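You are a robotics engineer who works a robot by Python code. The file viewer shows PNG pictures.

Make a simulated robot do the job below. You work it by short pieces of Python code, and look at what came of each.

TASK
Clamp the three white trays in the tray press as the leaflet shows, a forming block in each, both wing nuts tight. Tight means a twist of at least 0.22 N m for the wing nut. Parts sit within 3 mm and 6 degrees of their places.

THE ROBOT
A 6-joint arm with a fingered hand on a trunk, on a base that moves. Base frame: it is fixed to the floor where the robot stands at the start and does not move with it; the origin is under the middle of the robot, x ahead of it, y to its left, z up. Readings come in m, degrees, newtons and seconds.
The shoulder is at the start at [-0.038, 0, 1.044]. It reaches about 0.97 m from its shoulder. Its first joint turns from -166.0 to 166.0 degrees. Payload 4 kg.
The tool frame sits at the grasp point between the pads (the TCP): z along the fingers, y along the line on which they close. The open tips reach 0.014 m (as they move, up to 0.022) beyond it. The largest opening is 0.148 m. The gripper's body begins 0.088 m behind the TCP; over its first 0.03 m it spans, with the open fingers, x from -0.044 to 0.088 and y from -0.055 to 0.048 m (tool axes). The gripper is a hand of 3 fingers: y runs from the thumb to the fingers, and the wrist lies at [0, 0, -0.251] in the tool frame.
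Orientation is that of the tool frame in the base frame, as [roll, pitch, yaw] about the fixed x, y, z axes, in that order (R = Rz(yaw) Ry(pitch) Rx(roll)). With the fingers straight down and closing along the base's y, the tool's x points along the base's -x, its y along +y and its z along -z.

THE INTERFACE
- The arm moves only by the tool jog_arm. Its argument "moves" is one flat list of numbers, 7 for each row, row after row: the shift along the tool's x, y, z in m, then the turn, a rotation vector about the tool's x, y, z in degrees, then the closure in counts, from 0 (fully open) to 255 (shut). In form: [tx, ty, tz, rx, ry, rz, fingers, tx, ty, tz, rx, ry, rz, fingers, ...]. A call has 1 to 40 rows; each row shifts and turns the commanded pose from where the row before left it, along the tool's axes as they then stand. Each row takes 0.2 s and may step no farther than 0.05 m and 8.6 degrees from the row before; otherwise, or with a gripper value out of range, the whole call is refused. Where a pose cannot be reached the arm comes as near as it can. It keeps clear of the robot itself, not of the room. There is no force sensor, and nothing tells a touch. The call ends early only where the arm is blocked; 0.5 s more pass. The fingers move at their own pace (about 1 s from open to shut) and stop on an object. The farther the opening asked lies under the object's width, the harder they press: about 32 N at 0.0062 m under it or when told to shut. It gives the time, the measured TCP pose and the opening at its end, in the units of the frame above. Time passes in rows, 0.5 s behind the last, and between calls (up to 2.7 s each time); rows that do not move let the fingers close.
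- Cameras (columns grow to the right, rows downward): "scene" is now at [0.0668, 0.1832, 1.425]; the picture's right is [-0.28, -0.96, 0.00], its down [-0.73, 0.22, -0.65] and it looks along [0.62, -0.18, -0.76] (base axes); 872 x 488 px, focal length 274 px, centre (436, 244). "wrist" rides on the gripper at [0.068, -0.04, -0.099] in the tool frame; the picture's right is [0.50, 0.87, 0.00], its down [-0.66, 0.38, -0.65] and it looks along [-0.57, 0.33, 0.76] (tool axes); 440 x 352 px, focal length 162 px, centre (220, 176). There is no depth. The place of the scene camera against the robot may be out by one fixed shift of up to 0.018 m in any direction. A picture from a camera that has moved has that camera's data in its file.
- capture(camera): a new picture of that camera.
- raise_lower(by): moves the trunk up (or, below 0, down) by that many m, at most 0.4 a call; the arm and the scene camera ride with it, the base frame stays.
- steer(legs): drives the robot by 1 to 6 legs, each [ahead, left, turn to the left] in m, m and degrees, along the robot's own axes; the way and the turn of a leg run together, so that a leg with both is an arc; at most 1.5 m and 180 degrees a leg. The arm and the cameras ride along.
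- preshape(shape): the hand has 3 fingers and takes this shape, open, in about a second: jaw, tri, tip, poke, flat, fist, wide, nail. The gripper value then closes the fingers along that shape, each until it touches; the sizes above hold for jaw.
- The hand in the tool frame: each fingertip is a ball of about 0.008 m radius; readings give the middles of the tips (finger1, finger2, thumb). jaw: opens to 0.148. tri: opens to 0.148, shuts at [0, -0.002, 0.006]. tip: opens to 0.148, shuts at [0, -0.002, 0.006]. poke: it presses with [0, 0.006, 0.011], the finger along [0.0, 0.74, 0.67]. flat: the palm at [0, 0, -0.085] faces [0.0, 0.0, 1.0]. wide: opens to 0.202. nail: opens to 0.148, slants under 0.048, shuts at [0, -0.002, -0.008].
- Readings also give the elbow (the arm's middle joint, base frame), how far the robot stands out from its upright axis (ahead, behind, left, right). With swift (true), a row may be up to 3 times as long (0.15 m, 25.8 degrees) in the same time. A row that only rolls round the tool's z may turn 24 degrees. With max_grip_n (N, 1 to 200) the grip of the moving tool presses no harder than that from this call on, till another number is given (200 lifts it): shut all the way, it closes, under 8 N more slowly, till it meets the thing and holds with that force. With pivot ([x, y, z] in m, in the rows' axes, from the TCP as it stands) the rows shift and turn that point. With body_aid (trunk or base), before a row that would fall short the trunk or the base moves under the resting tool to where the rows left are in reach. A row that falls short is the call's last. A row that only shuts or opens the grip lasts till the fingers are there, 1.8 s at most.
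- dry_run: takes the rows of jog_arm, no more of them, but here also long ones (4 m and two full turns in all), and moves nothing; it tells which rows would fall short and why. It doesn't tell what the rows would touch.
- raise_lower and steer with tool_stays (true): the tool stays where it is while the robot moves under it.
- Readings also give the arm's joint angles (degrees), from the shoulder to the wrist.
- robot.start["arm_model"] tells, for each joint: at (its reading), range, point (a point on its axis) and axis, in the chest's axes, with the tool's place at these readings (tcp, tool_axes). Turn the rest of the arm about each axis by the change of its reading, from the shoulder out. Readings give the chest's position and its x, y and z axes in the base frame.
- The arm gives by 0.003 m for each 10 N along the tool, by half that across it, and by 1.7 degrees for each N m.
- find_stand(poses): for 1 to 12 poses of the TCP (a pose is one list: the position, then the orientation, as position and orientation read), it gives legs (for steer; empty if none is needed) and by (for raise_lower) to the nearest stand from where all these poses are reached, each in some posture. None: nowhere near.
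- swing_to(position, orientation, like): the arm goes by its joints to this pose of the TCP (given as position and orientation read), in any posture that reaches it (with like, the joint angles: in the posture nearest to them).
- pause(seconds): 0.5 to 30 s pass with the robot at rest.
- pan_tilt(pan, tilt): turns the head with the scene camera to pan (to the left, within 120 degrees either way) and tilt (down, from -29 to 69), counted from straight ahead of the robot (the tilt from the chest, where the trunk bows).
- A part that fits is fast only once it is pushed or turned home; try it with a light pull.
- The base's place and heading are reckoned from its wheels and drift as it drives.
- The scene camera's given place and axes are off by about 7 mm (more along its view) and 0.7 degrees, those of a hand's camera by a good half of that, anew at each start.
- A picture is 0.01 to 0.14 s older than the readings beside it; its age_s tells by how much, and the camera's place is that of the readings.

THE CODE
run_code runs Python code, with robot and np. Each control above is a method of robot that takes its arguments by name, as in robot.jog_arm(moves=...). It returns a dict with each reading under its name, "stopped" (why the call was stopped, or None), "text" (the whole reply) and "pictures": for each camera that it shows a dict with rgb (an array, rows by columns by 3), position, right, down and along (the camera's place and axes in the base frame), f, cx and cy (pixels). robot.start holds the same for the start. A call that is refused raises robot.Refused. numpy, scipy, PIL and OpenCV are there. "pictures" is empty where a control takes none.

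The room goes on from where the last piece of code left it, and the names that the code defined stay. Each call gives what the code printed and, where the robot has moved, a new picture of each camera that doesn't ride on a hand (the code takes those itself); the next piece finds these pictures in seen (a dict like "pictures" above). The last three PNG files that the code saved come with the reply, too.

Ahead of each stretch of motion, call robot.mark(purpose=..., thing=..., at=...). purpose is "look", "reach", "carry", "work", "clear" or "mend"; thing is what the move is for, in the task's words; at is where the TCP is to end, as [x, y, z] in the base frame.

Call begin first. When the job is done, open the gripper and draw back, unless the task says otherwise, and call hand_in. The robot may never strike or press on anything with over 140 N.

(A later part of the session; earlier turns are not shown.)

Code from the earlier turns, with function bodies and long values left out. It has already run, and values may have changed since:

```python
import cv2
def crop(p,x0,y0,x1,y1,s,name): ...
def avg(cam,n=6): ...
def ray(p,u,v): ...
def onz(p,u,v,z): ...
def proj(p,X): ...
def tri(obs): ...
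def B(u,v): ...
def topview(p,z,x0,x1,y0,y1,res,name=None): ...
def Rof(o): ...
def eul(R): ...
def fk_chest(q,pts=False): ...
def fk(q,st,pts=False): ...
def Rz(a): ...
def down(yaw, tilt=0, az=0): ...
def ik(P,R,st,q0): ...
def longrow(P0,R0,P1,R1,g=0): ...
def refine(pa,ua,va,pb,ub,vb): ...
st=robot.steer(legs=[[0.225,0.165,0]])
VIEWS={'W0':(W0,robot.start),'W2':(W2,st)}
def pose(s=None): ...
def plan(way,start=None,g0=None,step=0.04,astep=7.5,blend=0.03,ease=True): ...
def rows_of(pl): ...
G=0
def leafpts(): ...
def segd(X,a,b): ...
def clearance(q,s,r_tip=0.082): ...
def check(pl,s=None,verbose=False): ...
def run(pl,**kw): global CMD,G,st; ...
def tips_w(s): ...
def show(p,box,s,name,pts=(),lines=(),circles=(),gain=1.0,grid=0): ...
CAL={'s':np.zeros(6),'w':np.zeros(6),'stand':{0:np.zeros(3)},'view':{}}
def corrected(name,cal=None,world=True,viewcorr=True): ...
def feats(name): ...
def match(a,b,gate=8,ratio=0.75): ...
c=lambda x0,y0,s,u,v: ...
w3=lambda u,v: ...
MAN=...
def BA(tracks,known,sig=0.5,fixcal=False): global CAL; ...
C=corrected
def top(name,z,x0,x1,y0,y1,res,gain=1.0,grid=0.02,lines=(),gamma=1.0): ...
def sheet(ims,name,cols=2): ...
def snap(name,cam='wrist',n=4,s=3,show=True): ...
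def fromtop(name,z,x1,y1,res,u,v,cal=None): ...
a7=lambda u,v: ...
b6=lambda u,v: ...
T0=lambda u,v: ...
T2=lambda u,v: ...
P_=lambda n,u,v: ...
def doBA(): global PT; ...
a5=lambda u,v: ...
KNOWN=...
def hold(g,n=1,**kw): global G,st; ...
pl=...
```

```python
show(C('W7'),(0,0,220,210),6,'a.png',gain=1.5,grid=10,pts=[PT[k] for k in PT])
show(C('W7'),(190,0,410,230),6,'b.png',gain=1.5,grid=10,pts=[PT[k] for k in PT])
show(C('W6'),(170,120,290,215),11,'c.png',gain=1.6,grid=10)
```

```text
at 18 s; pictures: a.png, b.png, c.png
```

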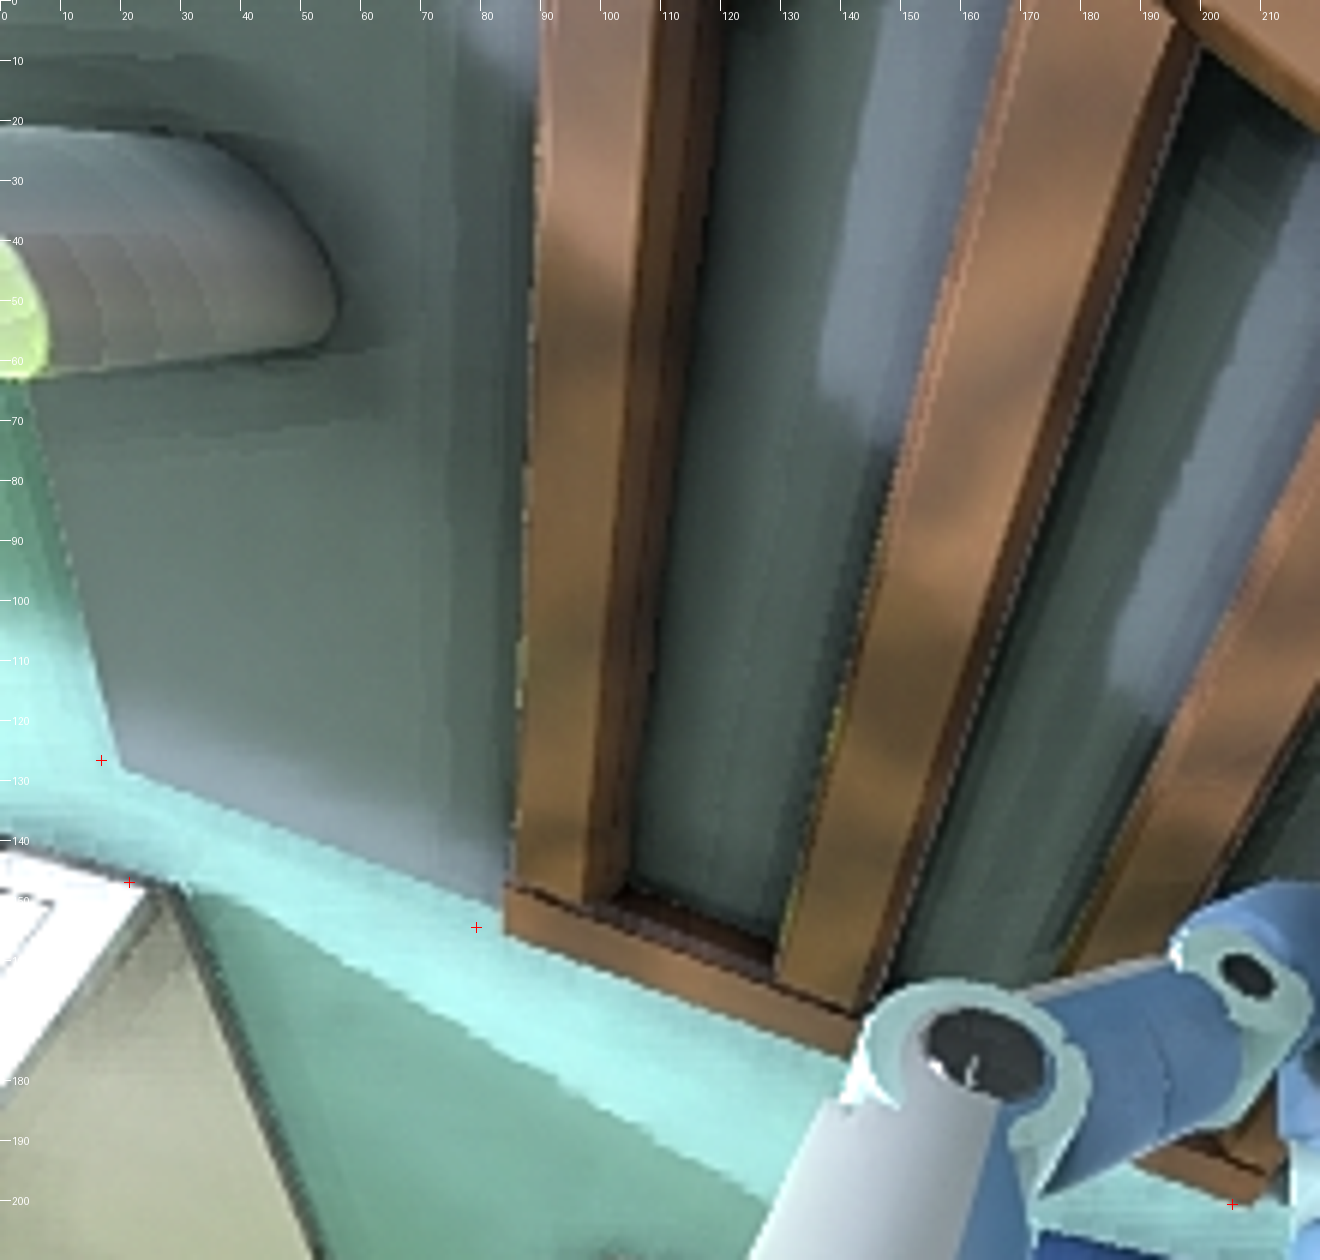

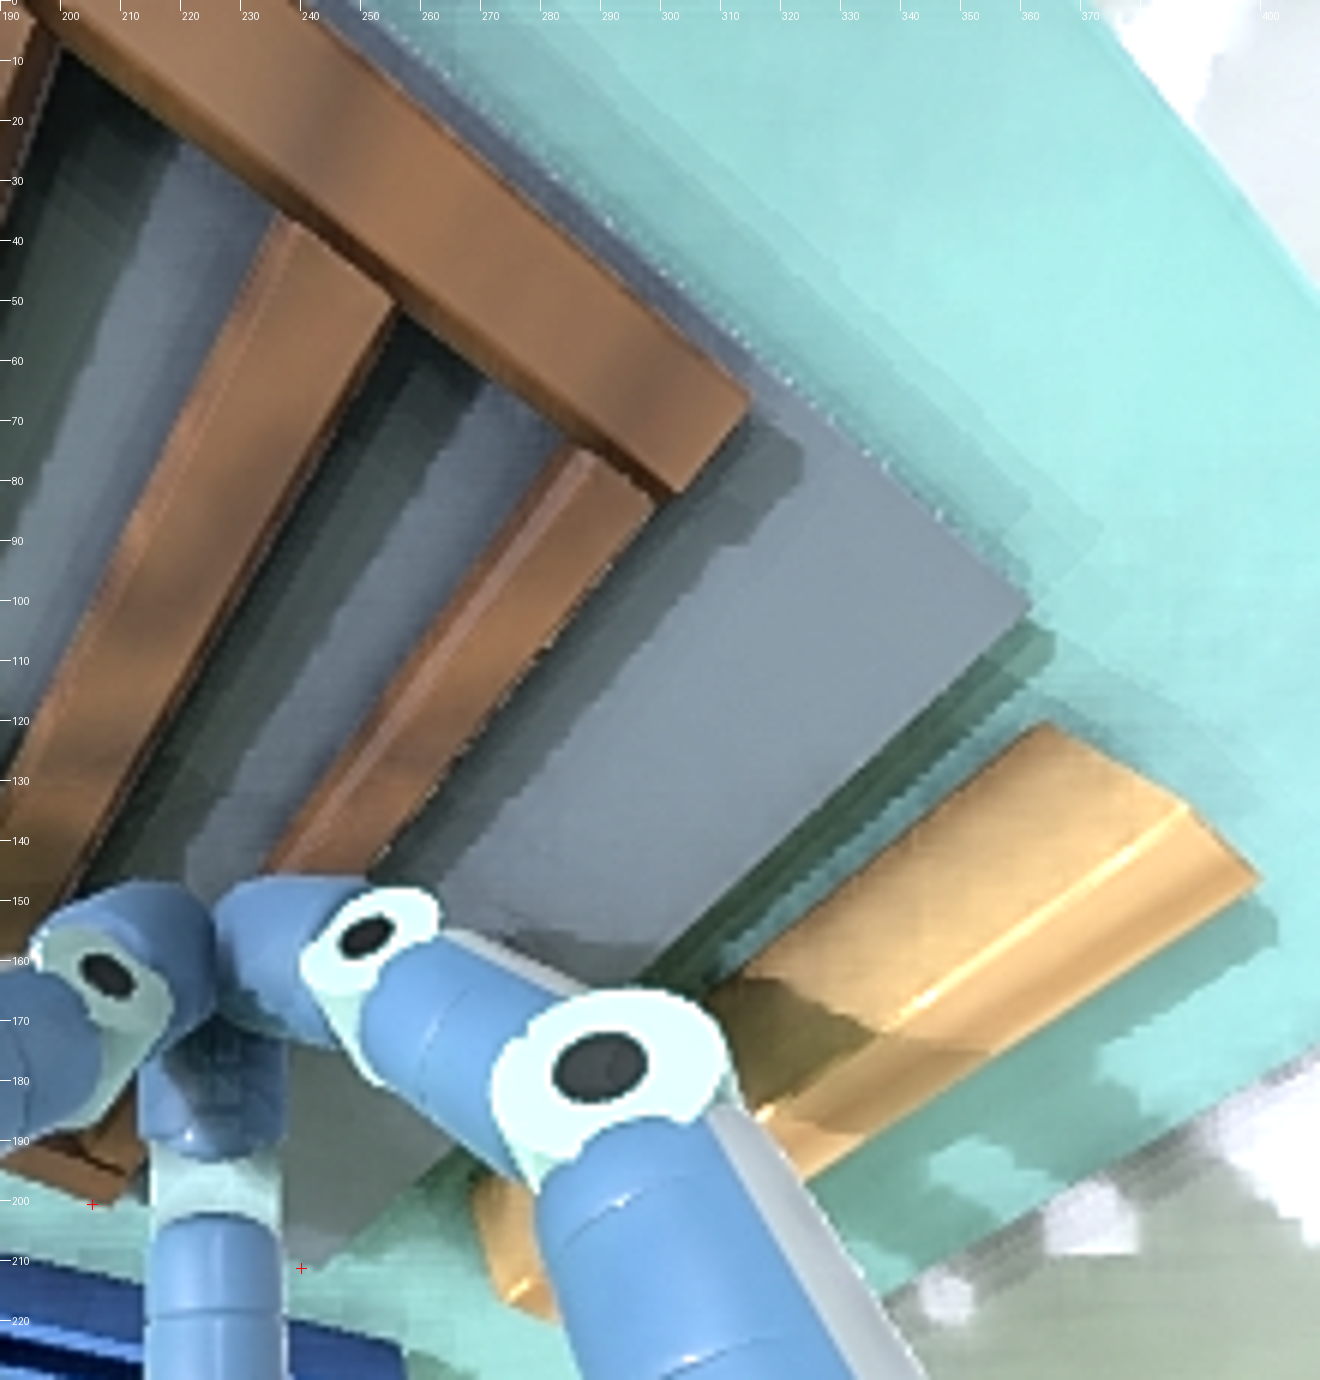

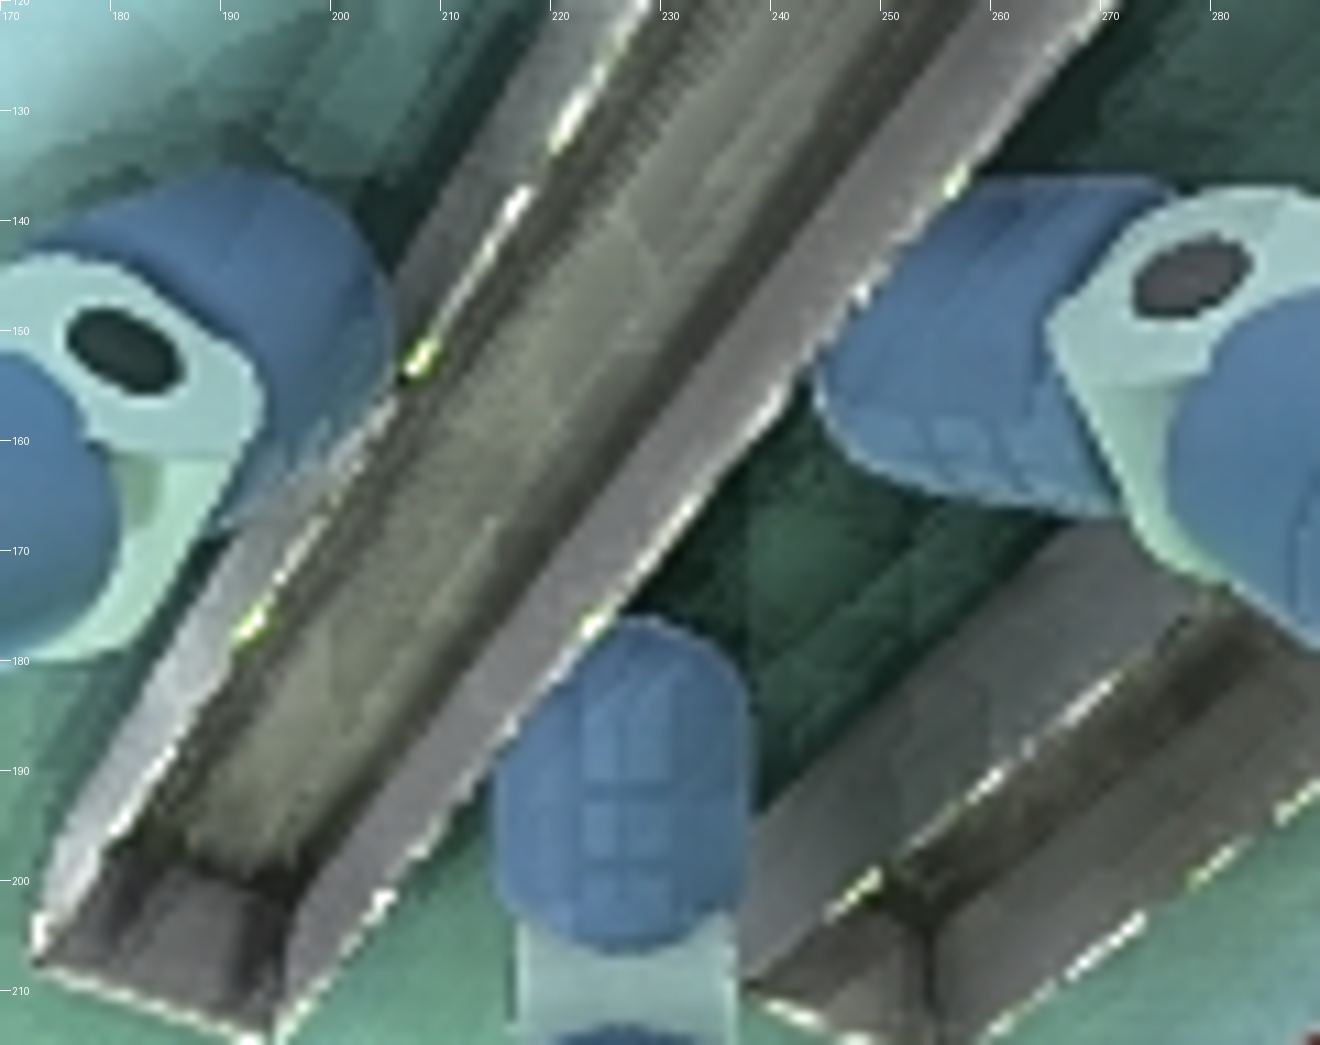

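```python
a6=lambda u,v:c(0,0,6,u,v);b6_=lambda u,v:c(190,0,6,u,v);a10=lambda u,v:c(150,190,10,u,v)
MAN['plateBR']['W7']=a6(121,768);MAN['frameBR']['W7']=a6(503,934);MAN['frameBL']['W7']=a10(585,112);MAN['plateBL']['W7']=a10(933,216);MAN['L1BL']['W7']=a6(148,887);MAN['st1']['W7']=w3(188,705)
MAN['plateFL']=dict(W7=b6_(1032,603),S2=P_('S2',183,1086),S0=P_('S0',187,512),S1=P_('S1',1062,512))
MAN['frameFL']=dict(W7=b6_(750,402),S2=P_('S2',322,1076))
MAN['barholeL']=dict(W7=a10(482,955),W6=a5(1217,780),S7=c(320,220,9,264,273),S0=T0(204,165),S2=T2(1108,165))
MAN['blk1']=dict(W7=b6_(1264,880),S2=P_('S2',64,1050),S0=P_('S0',50,440))
for k,uv in dict(B1=(1239,254),B3=(577,937),Bbot=(1144,221),nut1=(245,1058),nutw=(306,1112),nutw2=(171,1079),barbot=(1224,600)).items(): MAN[k]['W6']=a5(*uv)
s7=VIEWS['W7'][1]
KNOWN+=[('W7',(225.3,165.0),tips_w(s7).mean(0),np.array([0.4,3]))]
doBA();print({k:CAL['view'][k] for k in ('W4','W5','W6','W7')})
s6=VIEWS['W6'][1]
sheet([top(n,0.814,0.75,0.81,0.35,0.51,0.000125,gain=1.6,grid=0.01) for n in ('W4','W5','W6')],'b.png',cols=1)
print(tips_w(s6))
```

```text
cost 1028.1813999518033 576
scene [ 0.0002  0.0127  0.007  -0.0064 -0.0056  0.001 ] [0.0015 0.0014 0.0009 0.0019 0.0019 0.0014]
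wrist [-0.0048  0.0011  0.0048  0.0016 -0.0045  0.0067] [0.0003 0.0003 0.0006 0.0013 0.0018 0.0015]
{0: array([ 0.0022,  0.0035, -0.0007])}
known [array([1.1, 0.5]), array([-0.1, -0. ]), array([0.4, 0.1]), array([ 1.5, -0.6]), array([1.2, 0.3]), array([-2.6, -0. ]), array([0.5, 0.3]), array([-0.1,  1.6]), array([ 2.1, -0.2]), array([5.9, 0.9]), array([-0.1, -0.4]), array([-0.8, -0.4]), array([-1.3, -0.4]), array([ 0.4, -0.1]), array([2.1, 0.4]), array([-1.9, -1.4])]
L1TL [0.7719 0.1762 1.0648] 0.7
L1TR [ 0.8022 -0.2419  1.0628] 2.8
L1BL [0.6235 0.1656 0.8029] 0.2
L2TL [0.5514 0.0334 1.0651] 0.8
L2BL [0.4016 0.0405 0.8065] 1.1
L2BR [ 0.3808 -0.3745  0.8091] 0.3
L2TR [ 0.5341 -0.3847  1.063 ] 0.0
st1 [0.8149 0.18   0.8006] 0.4
st2 [0.5939 0.0312 0.7989] 0.6
tabFL [0.4024 0.5699 0.7979] 0.1
plateFR [0.4247 0.1799 0.8061] 0.5
nut1 [0.805  0.3012 0.8112] 0.1
barholeR [0.9027 0.2771 0.8152] 0.2
barLnear [0.8979 0.4973 0.8134] 0.2
barLfar [0.9308 0.4955 0.8159] 0.3
plateBL [0.6053 0.4201 0.8089] 0.7
plateBR [0.5928 0.1725 0.8083] 0.6
frameBL [0.598  0.3644 0.8173] 0.4
frameBR [0.5911 0.2292 0.8179] 0.5
A1 [0.7667 0.4955 0.8156] 0.5
A2 [0.7917 0.4958 0.8123] 0.1
A3 [0.789  0.3612 0.813 ] 0.2
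A4 [0.764  0.3658 0.8173] 0.2
B1 [0.8319 0.5224 0.8151] 0.6
B3 [0.8447 0.3873 0.8145] 0.3
B4 [0.8189 0.3921 0.8182] 0.3
Bbot [0.8284 0.522  0.8042] 0.7
barbot [0.9007 0.4978 0.7969] 0.2
tabBL [0.9975 0.5409 0.8006] 0.7
blueR [0.6646 0.3589 0.8203] 1.4
nutw [0.8236 0.3004 0.8207] 0.4
nutw2 [0.7884 0.2968 0.8187] 0.2
plateFL [0.4368 0.4274 0.8116] 0.6
frameFL [0.4386 0.3712 0.8212] 0.1
barholeL [0.9141 0.4768 0.8148] 1.8
blk1 [0.4477 0.4728 0.8317] 2.4
{'W4': array([ 0.    ,  0.0001,  0.0001,  0.0001, -0.0003, -0.0002]), 'W5': array([ 0.0001,  0.0002,  0.0005, -0.0014,  0.0001,  0.0011]), 'W6': array([ 0.0002,  0.0006,  0.0003, -0.0002, -0.0001,  0.0013]), 'W7': array([ 0.0001, -0.0007, -0.0001, -0.0001,  0.0004, -0.0025])}
[[0.7982 0.4505 0.8117]
 [0.7967 0.4131 0.8123]
 [0.7596 0.4314 0.8121]]
at 18 s; pictures: b.png
```

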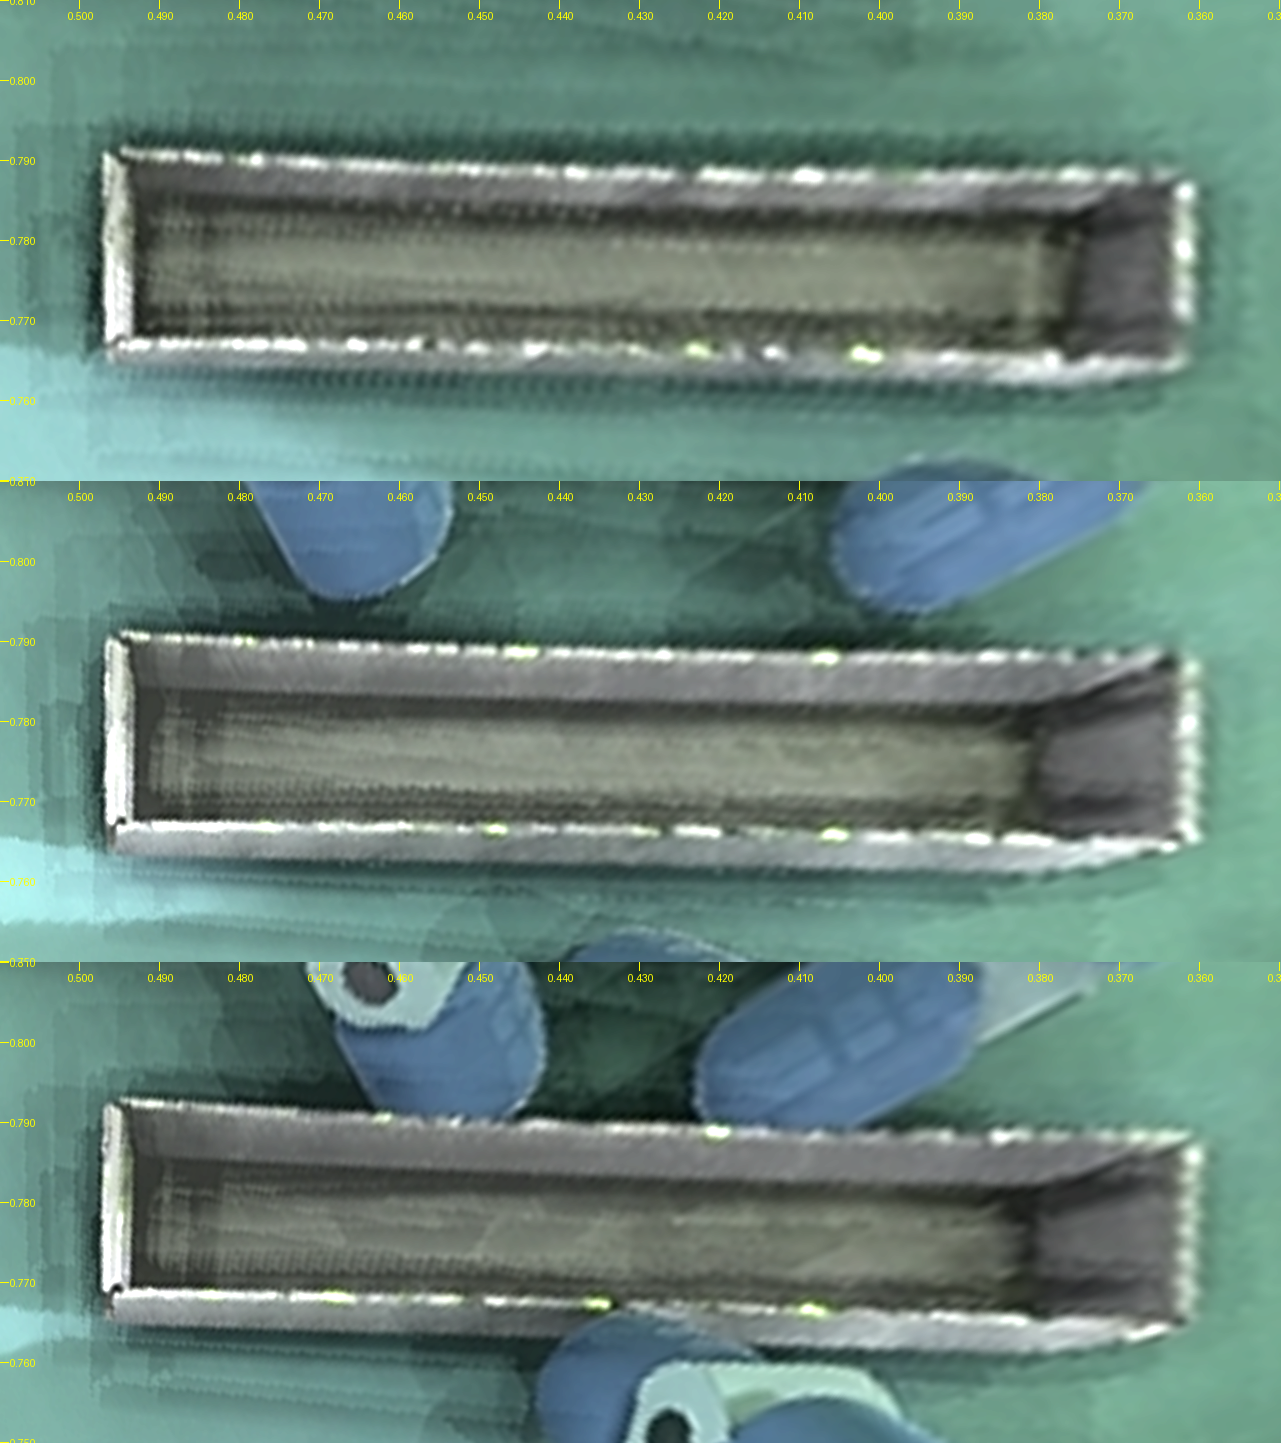

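```python
def edgefit(p,a,b,half=3,n=40,ch=None):
    g=p['rgb'].astype(np.float32);a=np.array(a,float);b=np.array(b,float);t=(b-a)/np.linalg.norm(b-a);nn=np.array([-t[1],t[0]])
    S=np.linspace(0,1,n);o=np.arange(-half,half+.01,0.1);out=[]
    for s in S:
        pts=a+(b-a)*s+o[:,None,None]*nn+np.array([-1,0,1])[None,:,None]*t-0.5
        v=cv2.remap(g,pts[...,0].astype(np.float32),pts[...,1].astype(np.float32),cv2.INTER_CUBIC).mean(1)
        d=np.linalg.norm(v[10:]-v[:-10],axis=1);out.append(o[5+np.argmax(d)])
    return S,np.array(out)
for nm,a,b in [('W2',(2,2),(286,163)),('W3',(332,3),(230,207)),('W0',(60,15),(335,187)),('W7',(373,2),(438,85)),('W4',(322,3),(430,124)),('W1',(75,4),(330,175))]:
    S,o=edgefit(VIEWS[nm][0],a,b,half=4);k=np.ones(len(S),bool)
    for _ in range(4):
        cf=np.polyfit(S[k],o[k],2);e=o-np.polyval(cf,S);k=np.abs(e)<max(0.3,2*np.median(np.abs(e)))
    print(nm,'sag px',round(cf[0]/4,2),k.sum(),e[k].std().round(2))
S,o=edgefit(VIEWS['S2'][0],(213,2),(326,232),half=4);print(np.polyfit(S,o,2)[0]/4)
```

```text
W2 sag px -2.86 28 1.05
W3 sag px -0.11 39 0.1
W0 sag px -0.15 36 0.08
W7 sag px -0.14 33 0.11
W4 sag px -0.97 38 0.55
W1 sag px -0.2 33 0.08
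-0.029636209426003285
at 18 s; pictures: none, as the robot has not moved
```

```python
sheet([top('W7',0.818,0.42,0.62,0.17,0.44,0.0002,gain=1.6,grid=0.01)],'a.png')
sheet([top(n,0.815,0.62,0.80,0.28,0.50,0.00025,gain=1.5,grid=0.02) for n in ('W7','S7')],'b.png')
```

```text
at 18 s; pictures: a.png, b.png
```

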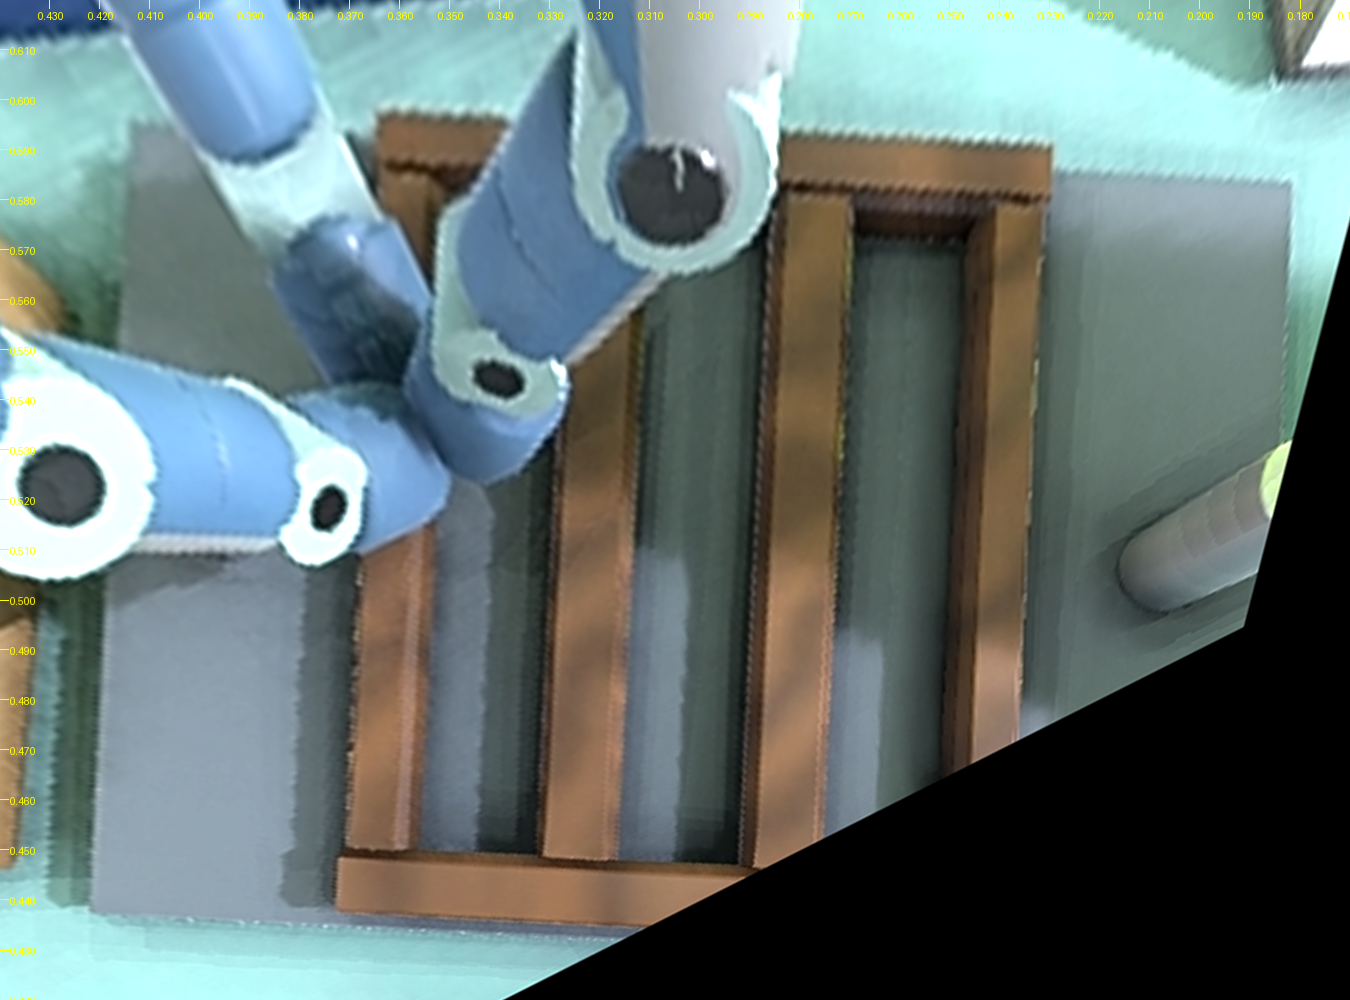

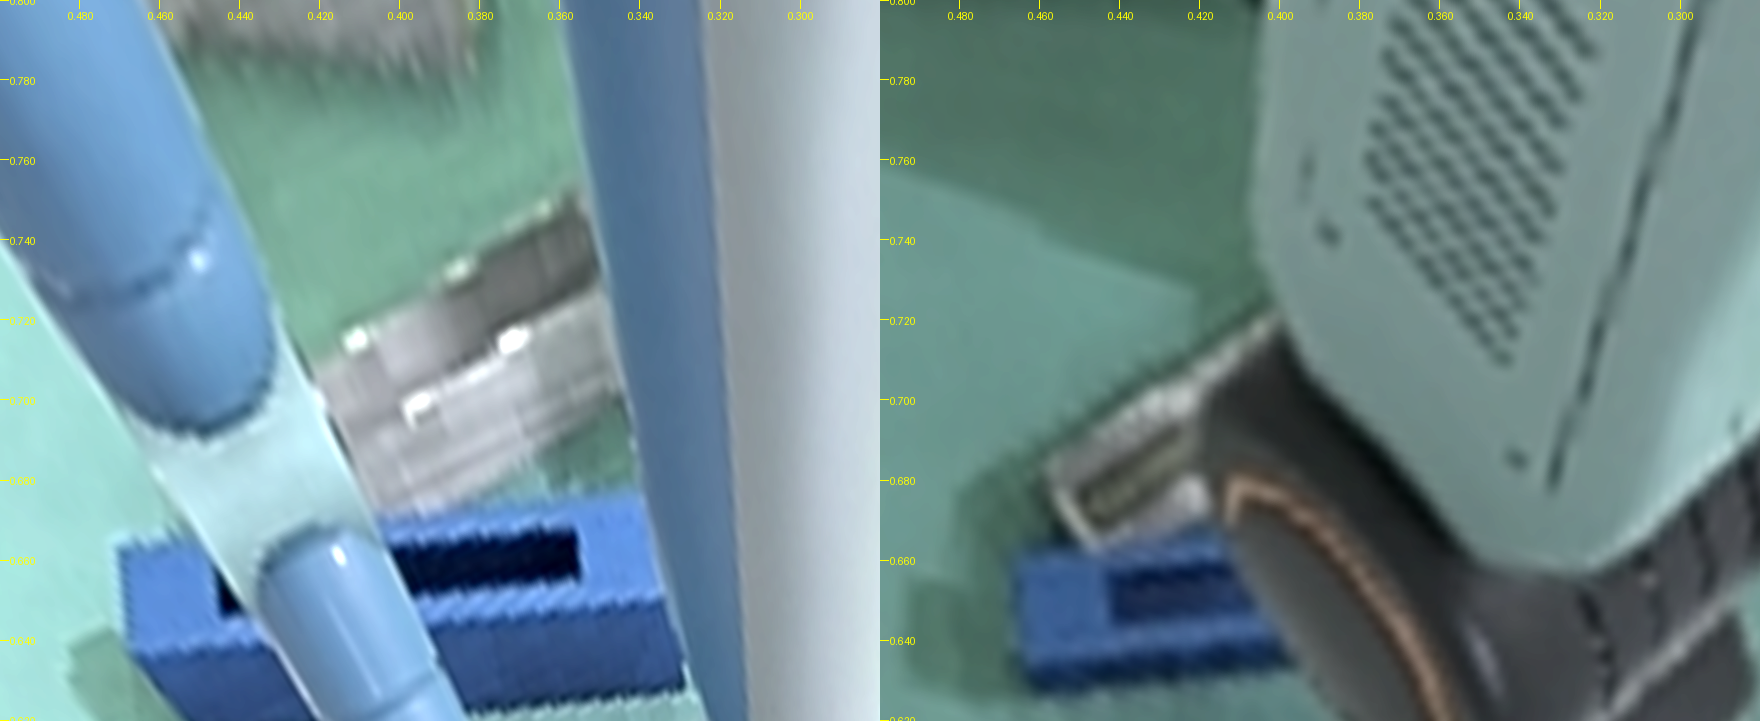

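```python
pl=plan([([0.53,0.347,0.905],down(175),200),([0.70,0.385,0.905],down(126),155),([0.722,0.387,0.86],down(122),155)],step=0.04,blend=0.03)
check(pl)
robot.mark(purpose='mend',thing='first white tray',at=[0.722,0.387,0.815])
run(pl);W8=snap('W8')
sheet([top(n,0.816,0.62,0.80,0.28,0.50,0.00018,gain=1.5,grid=0.01) for n in ('W8',)],'b.png')
```

```text
rows 11 ik err 0.0 leaflet clearance ('palm', np.float64(0.157), array([0.704, 0.385, 0.892])) q end [-23.  48.   0.  93.  -3.  35.  -7.]
t 20.8 pos [0.7222 0.3863 0.8604] ori [-179.8, 0.0, 121.7] err mm [ 0.2 -0.7  0.4] deg [-0.11  0.17 -0.3 ] open 0.0569 tips [[0.0324, 0.0182, 0.0064], [-0.0323, 0.0189, 0.0062], [0.0003, -0.0366, 0.0065]] q [-23.0, 48.0, 0.0, 93.2, -2.8, 35.4, -6.5]
at 21 s; pictures: scene, W8.png, b.png
```

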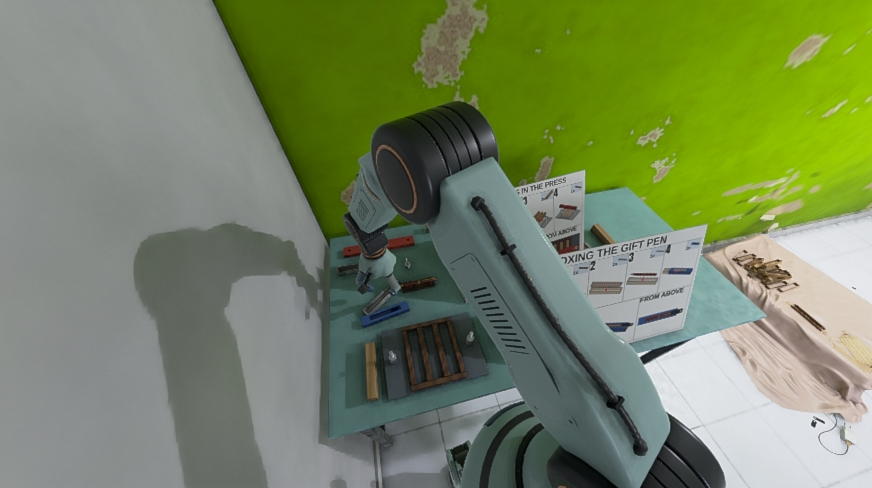

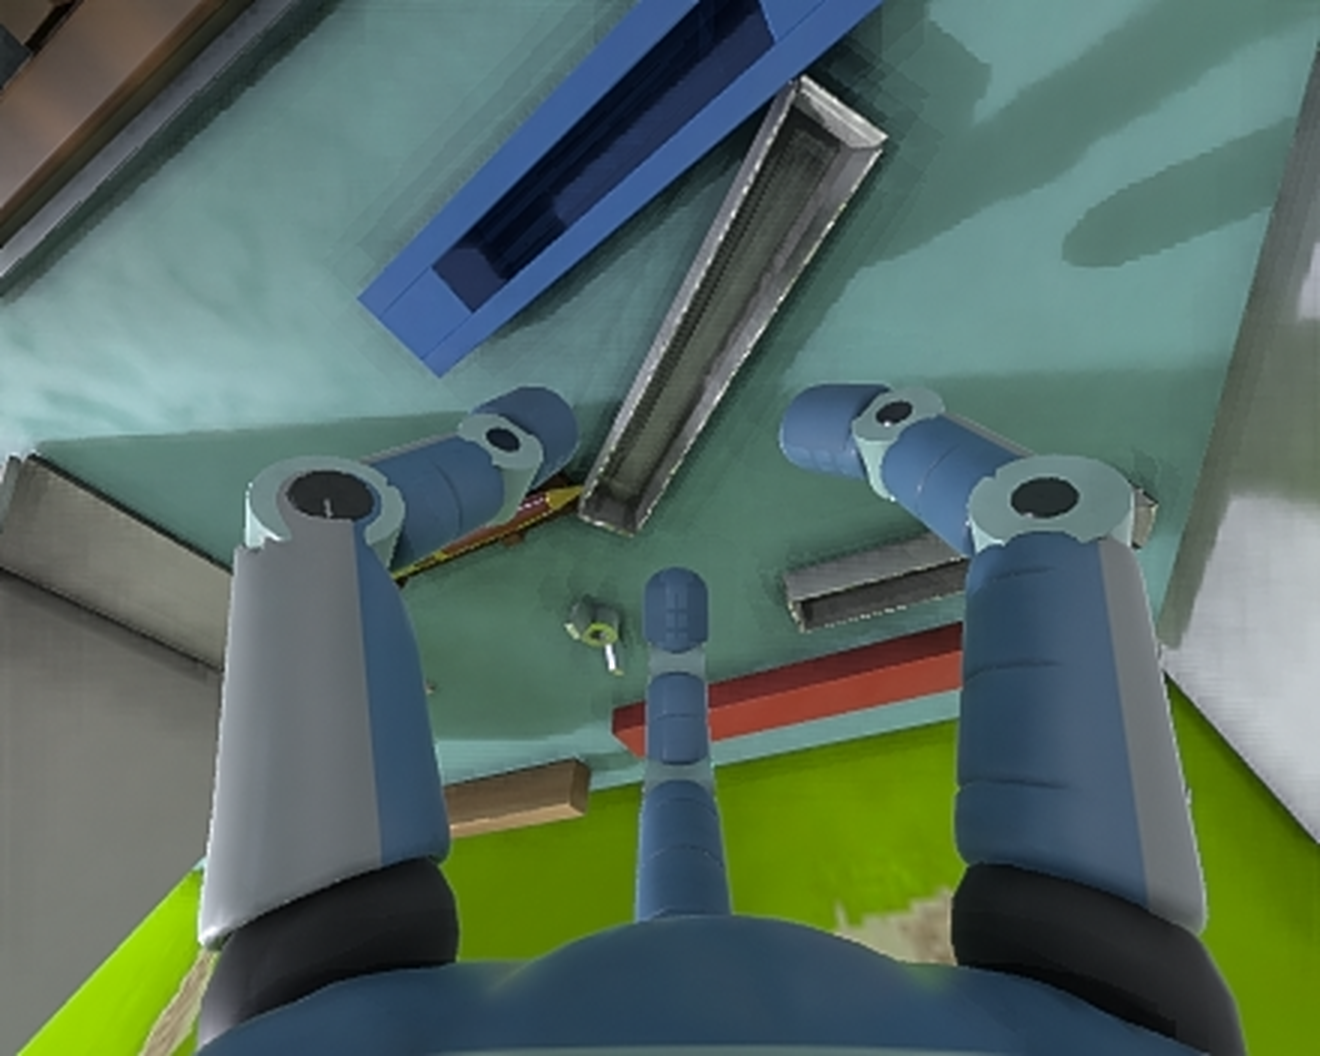

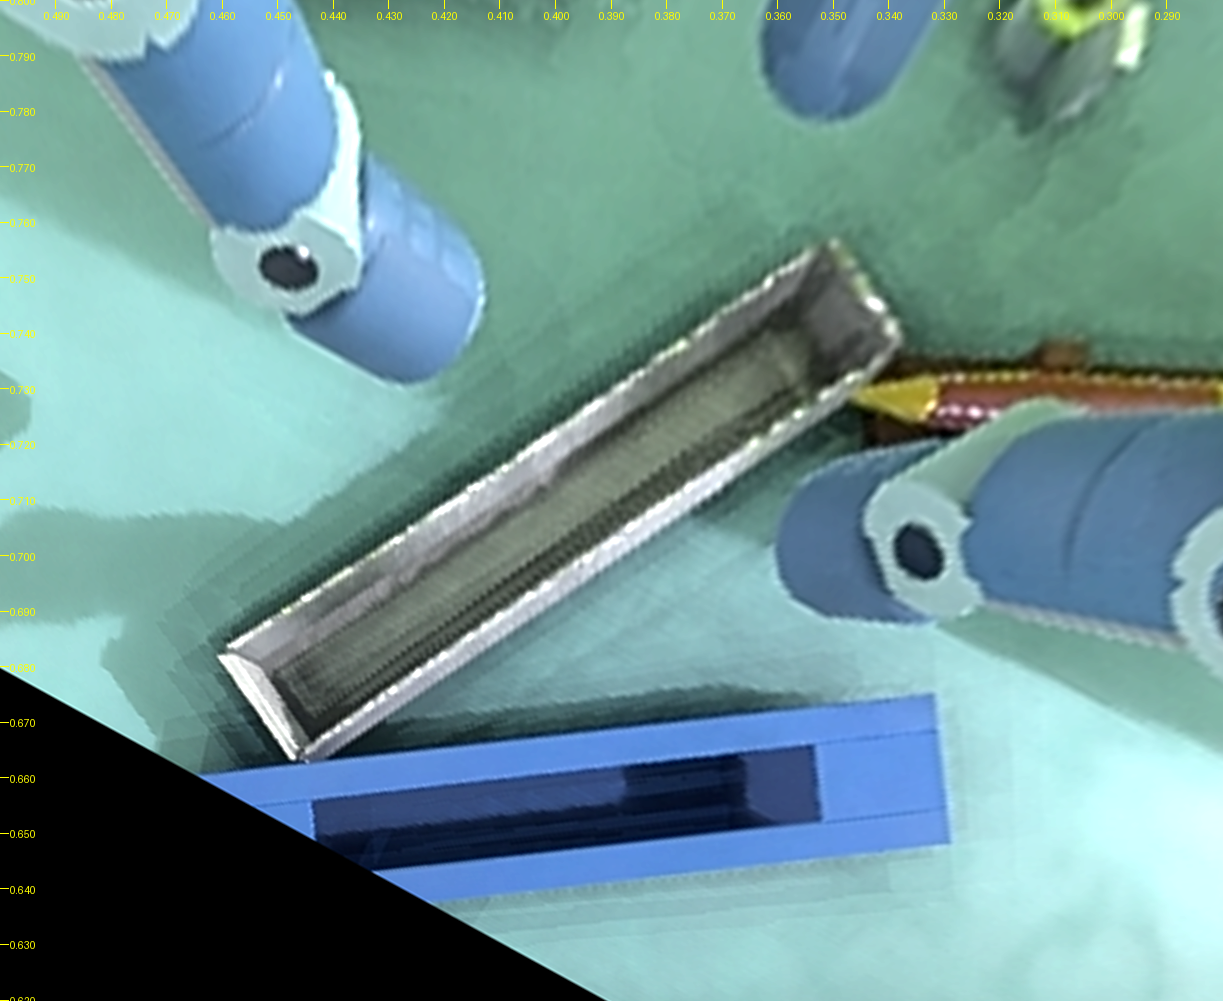

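```python
pl=plan([([0.7237,0.3932,0.845],down(124.6),155),([0.7237,0.3932,0.8152],down(124.6),155)],step=0.022,blend=0.01)
run(pl);W9=snap('W9',show=False)
hold(255,max_grip_n=8);W10=snap('W10',show=False)
pl=plan([([0.726,0.395,0.822],down(124.6),255),([0.727,0.3955,0.835],down(124.6),255)],start=CMD,step=0.008,blend=0.003)
run(pl);W11=snap('W11',show=False)
sheet([show(C(n),(150,40,320,230),4,None,circles=[(t,0.008) for t in tips_w(VIEWS[n][1])],gain=1.4,grid=10) for n in ('W9','W10','W11')],'a.png',cols=3)
```

```text
t 21.9 pos [0.7238 0.3929 0.8155] ori [179.8, -0.1, 124.6] err mm [ 0.1 -0.3  0.3] deg [ 0.2  -0.11 -0.  ] open 0.0572 tips [[0.0324, 0.0182, 0.0064], [-0.0316, 0.0173, 0.0056], [0.0003, -0.0366, 0.0065]] q [-23.3, 53.6, 0.0, 90.8, -2.5, 31.8, -9.1]
t 22.6 stopped None pos [0.7225, 0.3932, 0.8158] [179.9, -0.3, 124.5] open 0.0433 tips [[0.0261, 0.0157, 0.0057], [-0.0266, 0.0161, 0.0057], [-0.0005, -0.0281, 0.0064]]
t 24.1 pos [0.7264 0.3965 0.8323] ori [179.8, -0.3, 124.5] err mm [-0.6  1.  -2.7] deg [ 0.36  0.01 -0.1 ] open 0.0296 tips [[0.0165, 0.0113, 0.0053], [-0.0144, 0.0111, 0.0032], [0.0005, -0.0244, 0.0058]] q [-23.5, 51.7, 0.0, 90.6, -2.3, 34.0, -9.2]
at 24 s; pictures: scene
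```

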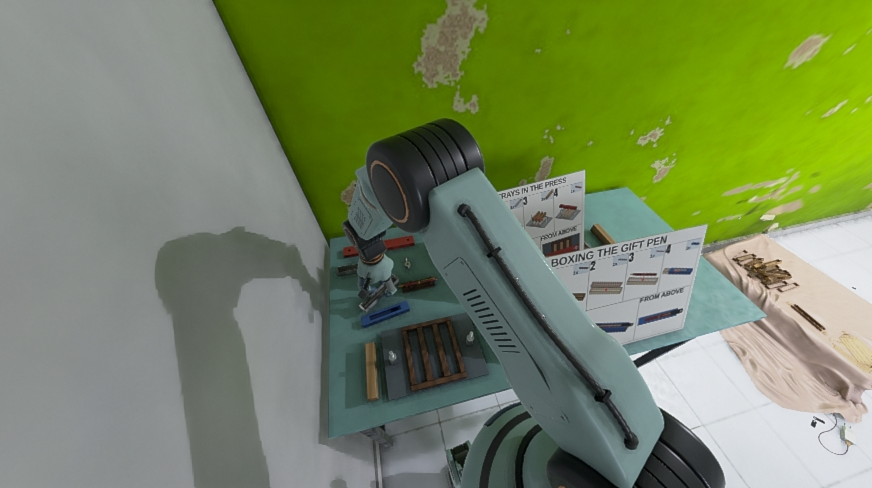

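```python
W12=snap('W12',show=False)
sheet([show(C(n),(150,20,320,230),4,None,circles=[(t,0.008) for t in tips_w(VIEWS[n][1])],gain=1.4,grid=10) for n in ('W9','W10','W11','W12')],'grip1.png',cols=2)
```

```text
at 24 s; pictures: grip1.png
```

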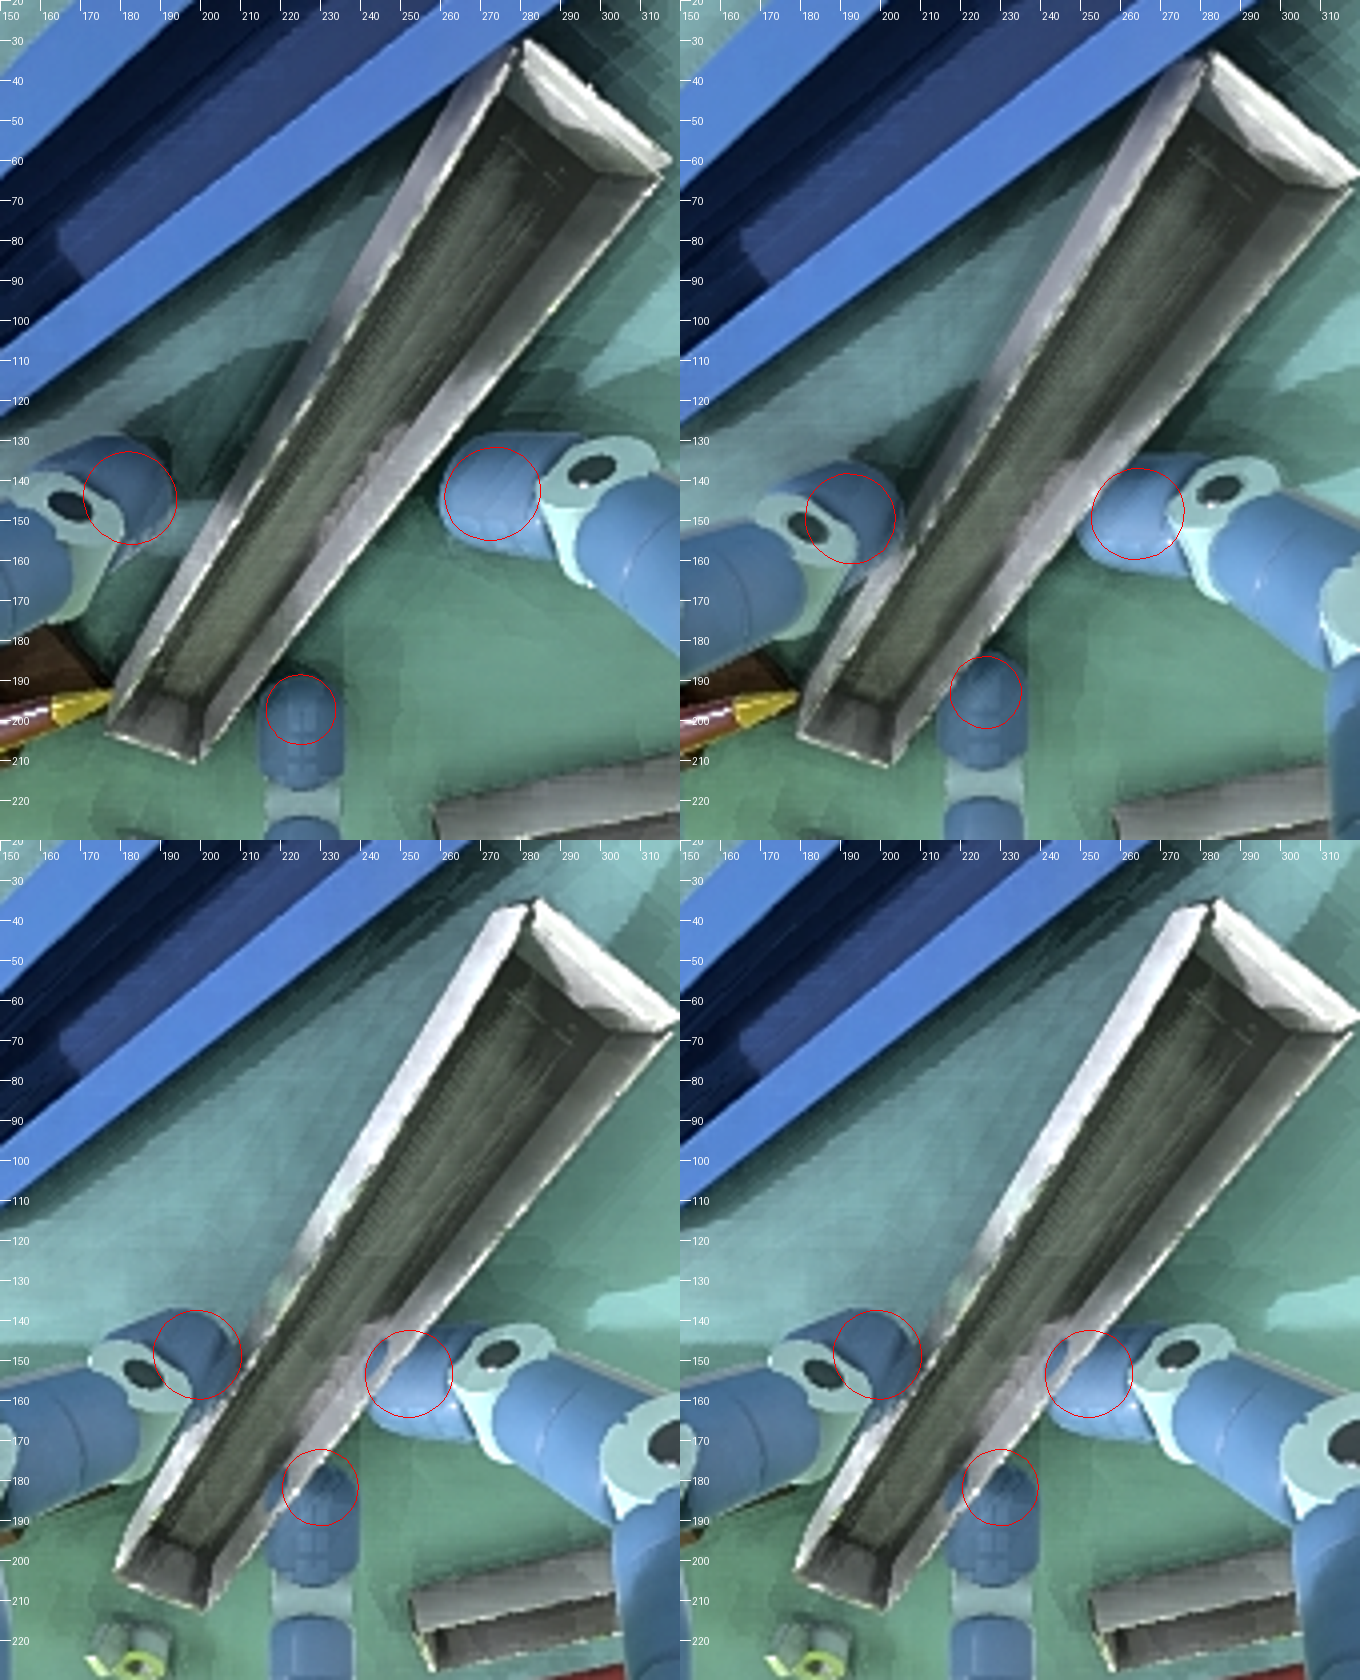

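```python
st=robot.pause(seconds=1.5);print(st['clock'],st['position'],st['opening'],st['fingertips'])
W13=snap('W13',show=False)
sheet([show(C(n),(150,20,330,230),4,None,circles=[(t,0.008) for t in tips_w(VIEWS[n][1])],gain=1.4,grid=10) for n in ('W12','W13')],'grip2.png',cols=2)
```

```text
25.6 [0.7263, 0.3962, 0.8324] 0.0295 [[0.0133, 0.0125, 0.0041], [-0.0145, 0.0108, 0.0035], [0.0005, -0.0244, 0.0058]]
at 26 s; pictures: scene, grip2.png
```

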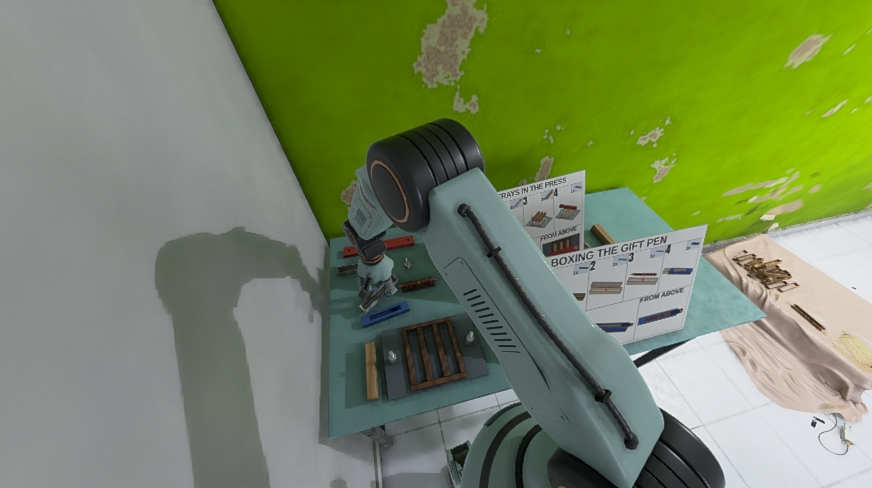

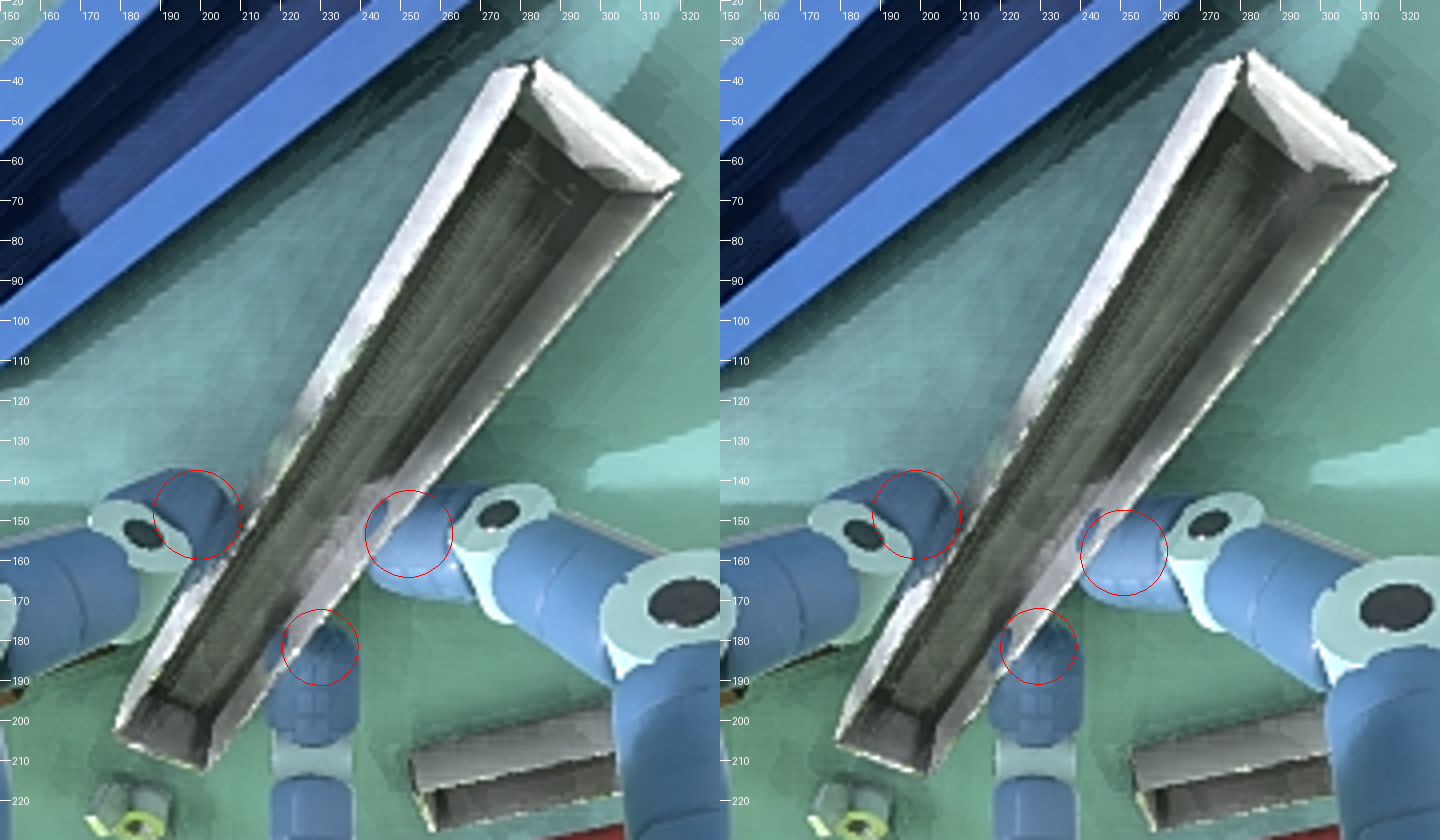

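```python
pl=plan([([0.725,0.393,0.853],down(126),255),([0.66,0.345,0.856],down(170),255),([0.60,0.338,0.853],down(177.3),255),([0.54,0.347,0.85],down(177.3),255),([0.5295,0.349,0.843],down(177.3),255)],step=0.028,astep=6.5,blend=0.015)
check(pl)
robot.mark(purpose='carry',thing='first white tray',at=[0.529,0.349,0.83])
run(pl);W14=snap('W14')
```

```text
rows 14 ik err 0.0 leaflet clearance ('palm', np.float64(0.126), array([0.66 , 0.346, 0.856])) q end [-30.  37.   0. 132. -14.   8. -44.]
t 29.1 pos [0.5294 0.3469 0.8437] ori [180.0, 0.1, 177.7] err mm [-0.1 -2.1  0.7] deg [-0.  -0.1  0.4] open 0.0295 tips [[0.0133, 0.0125, 0.0041], [-0.0145, 0.0108, 0.0035], [0.0005, -0.0244, 0.0058]] q [-29.1, 36.4, 0.0, 131.8, -13.4, 8.5, -45.3]
at 29 s; pictures: scene, W14.png
```

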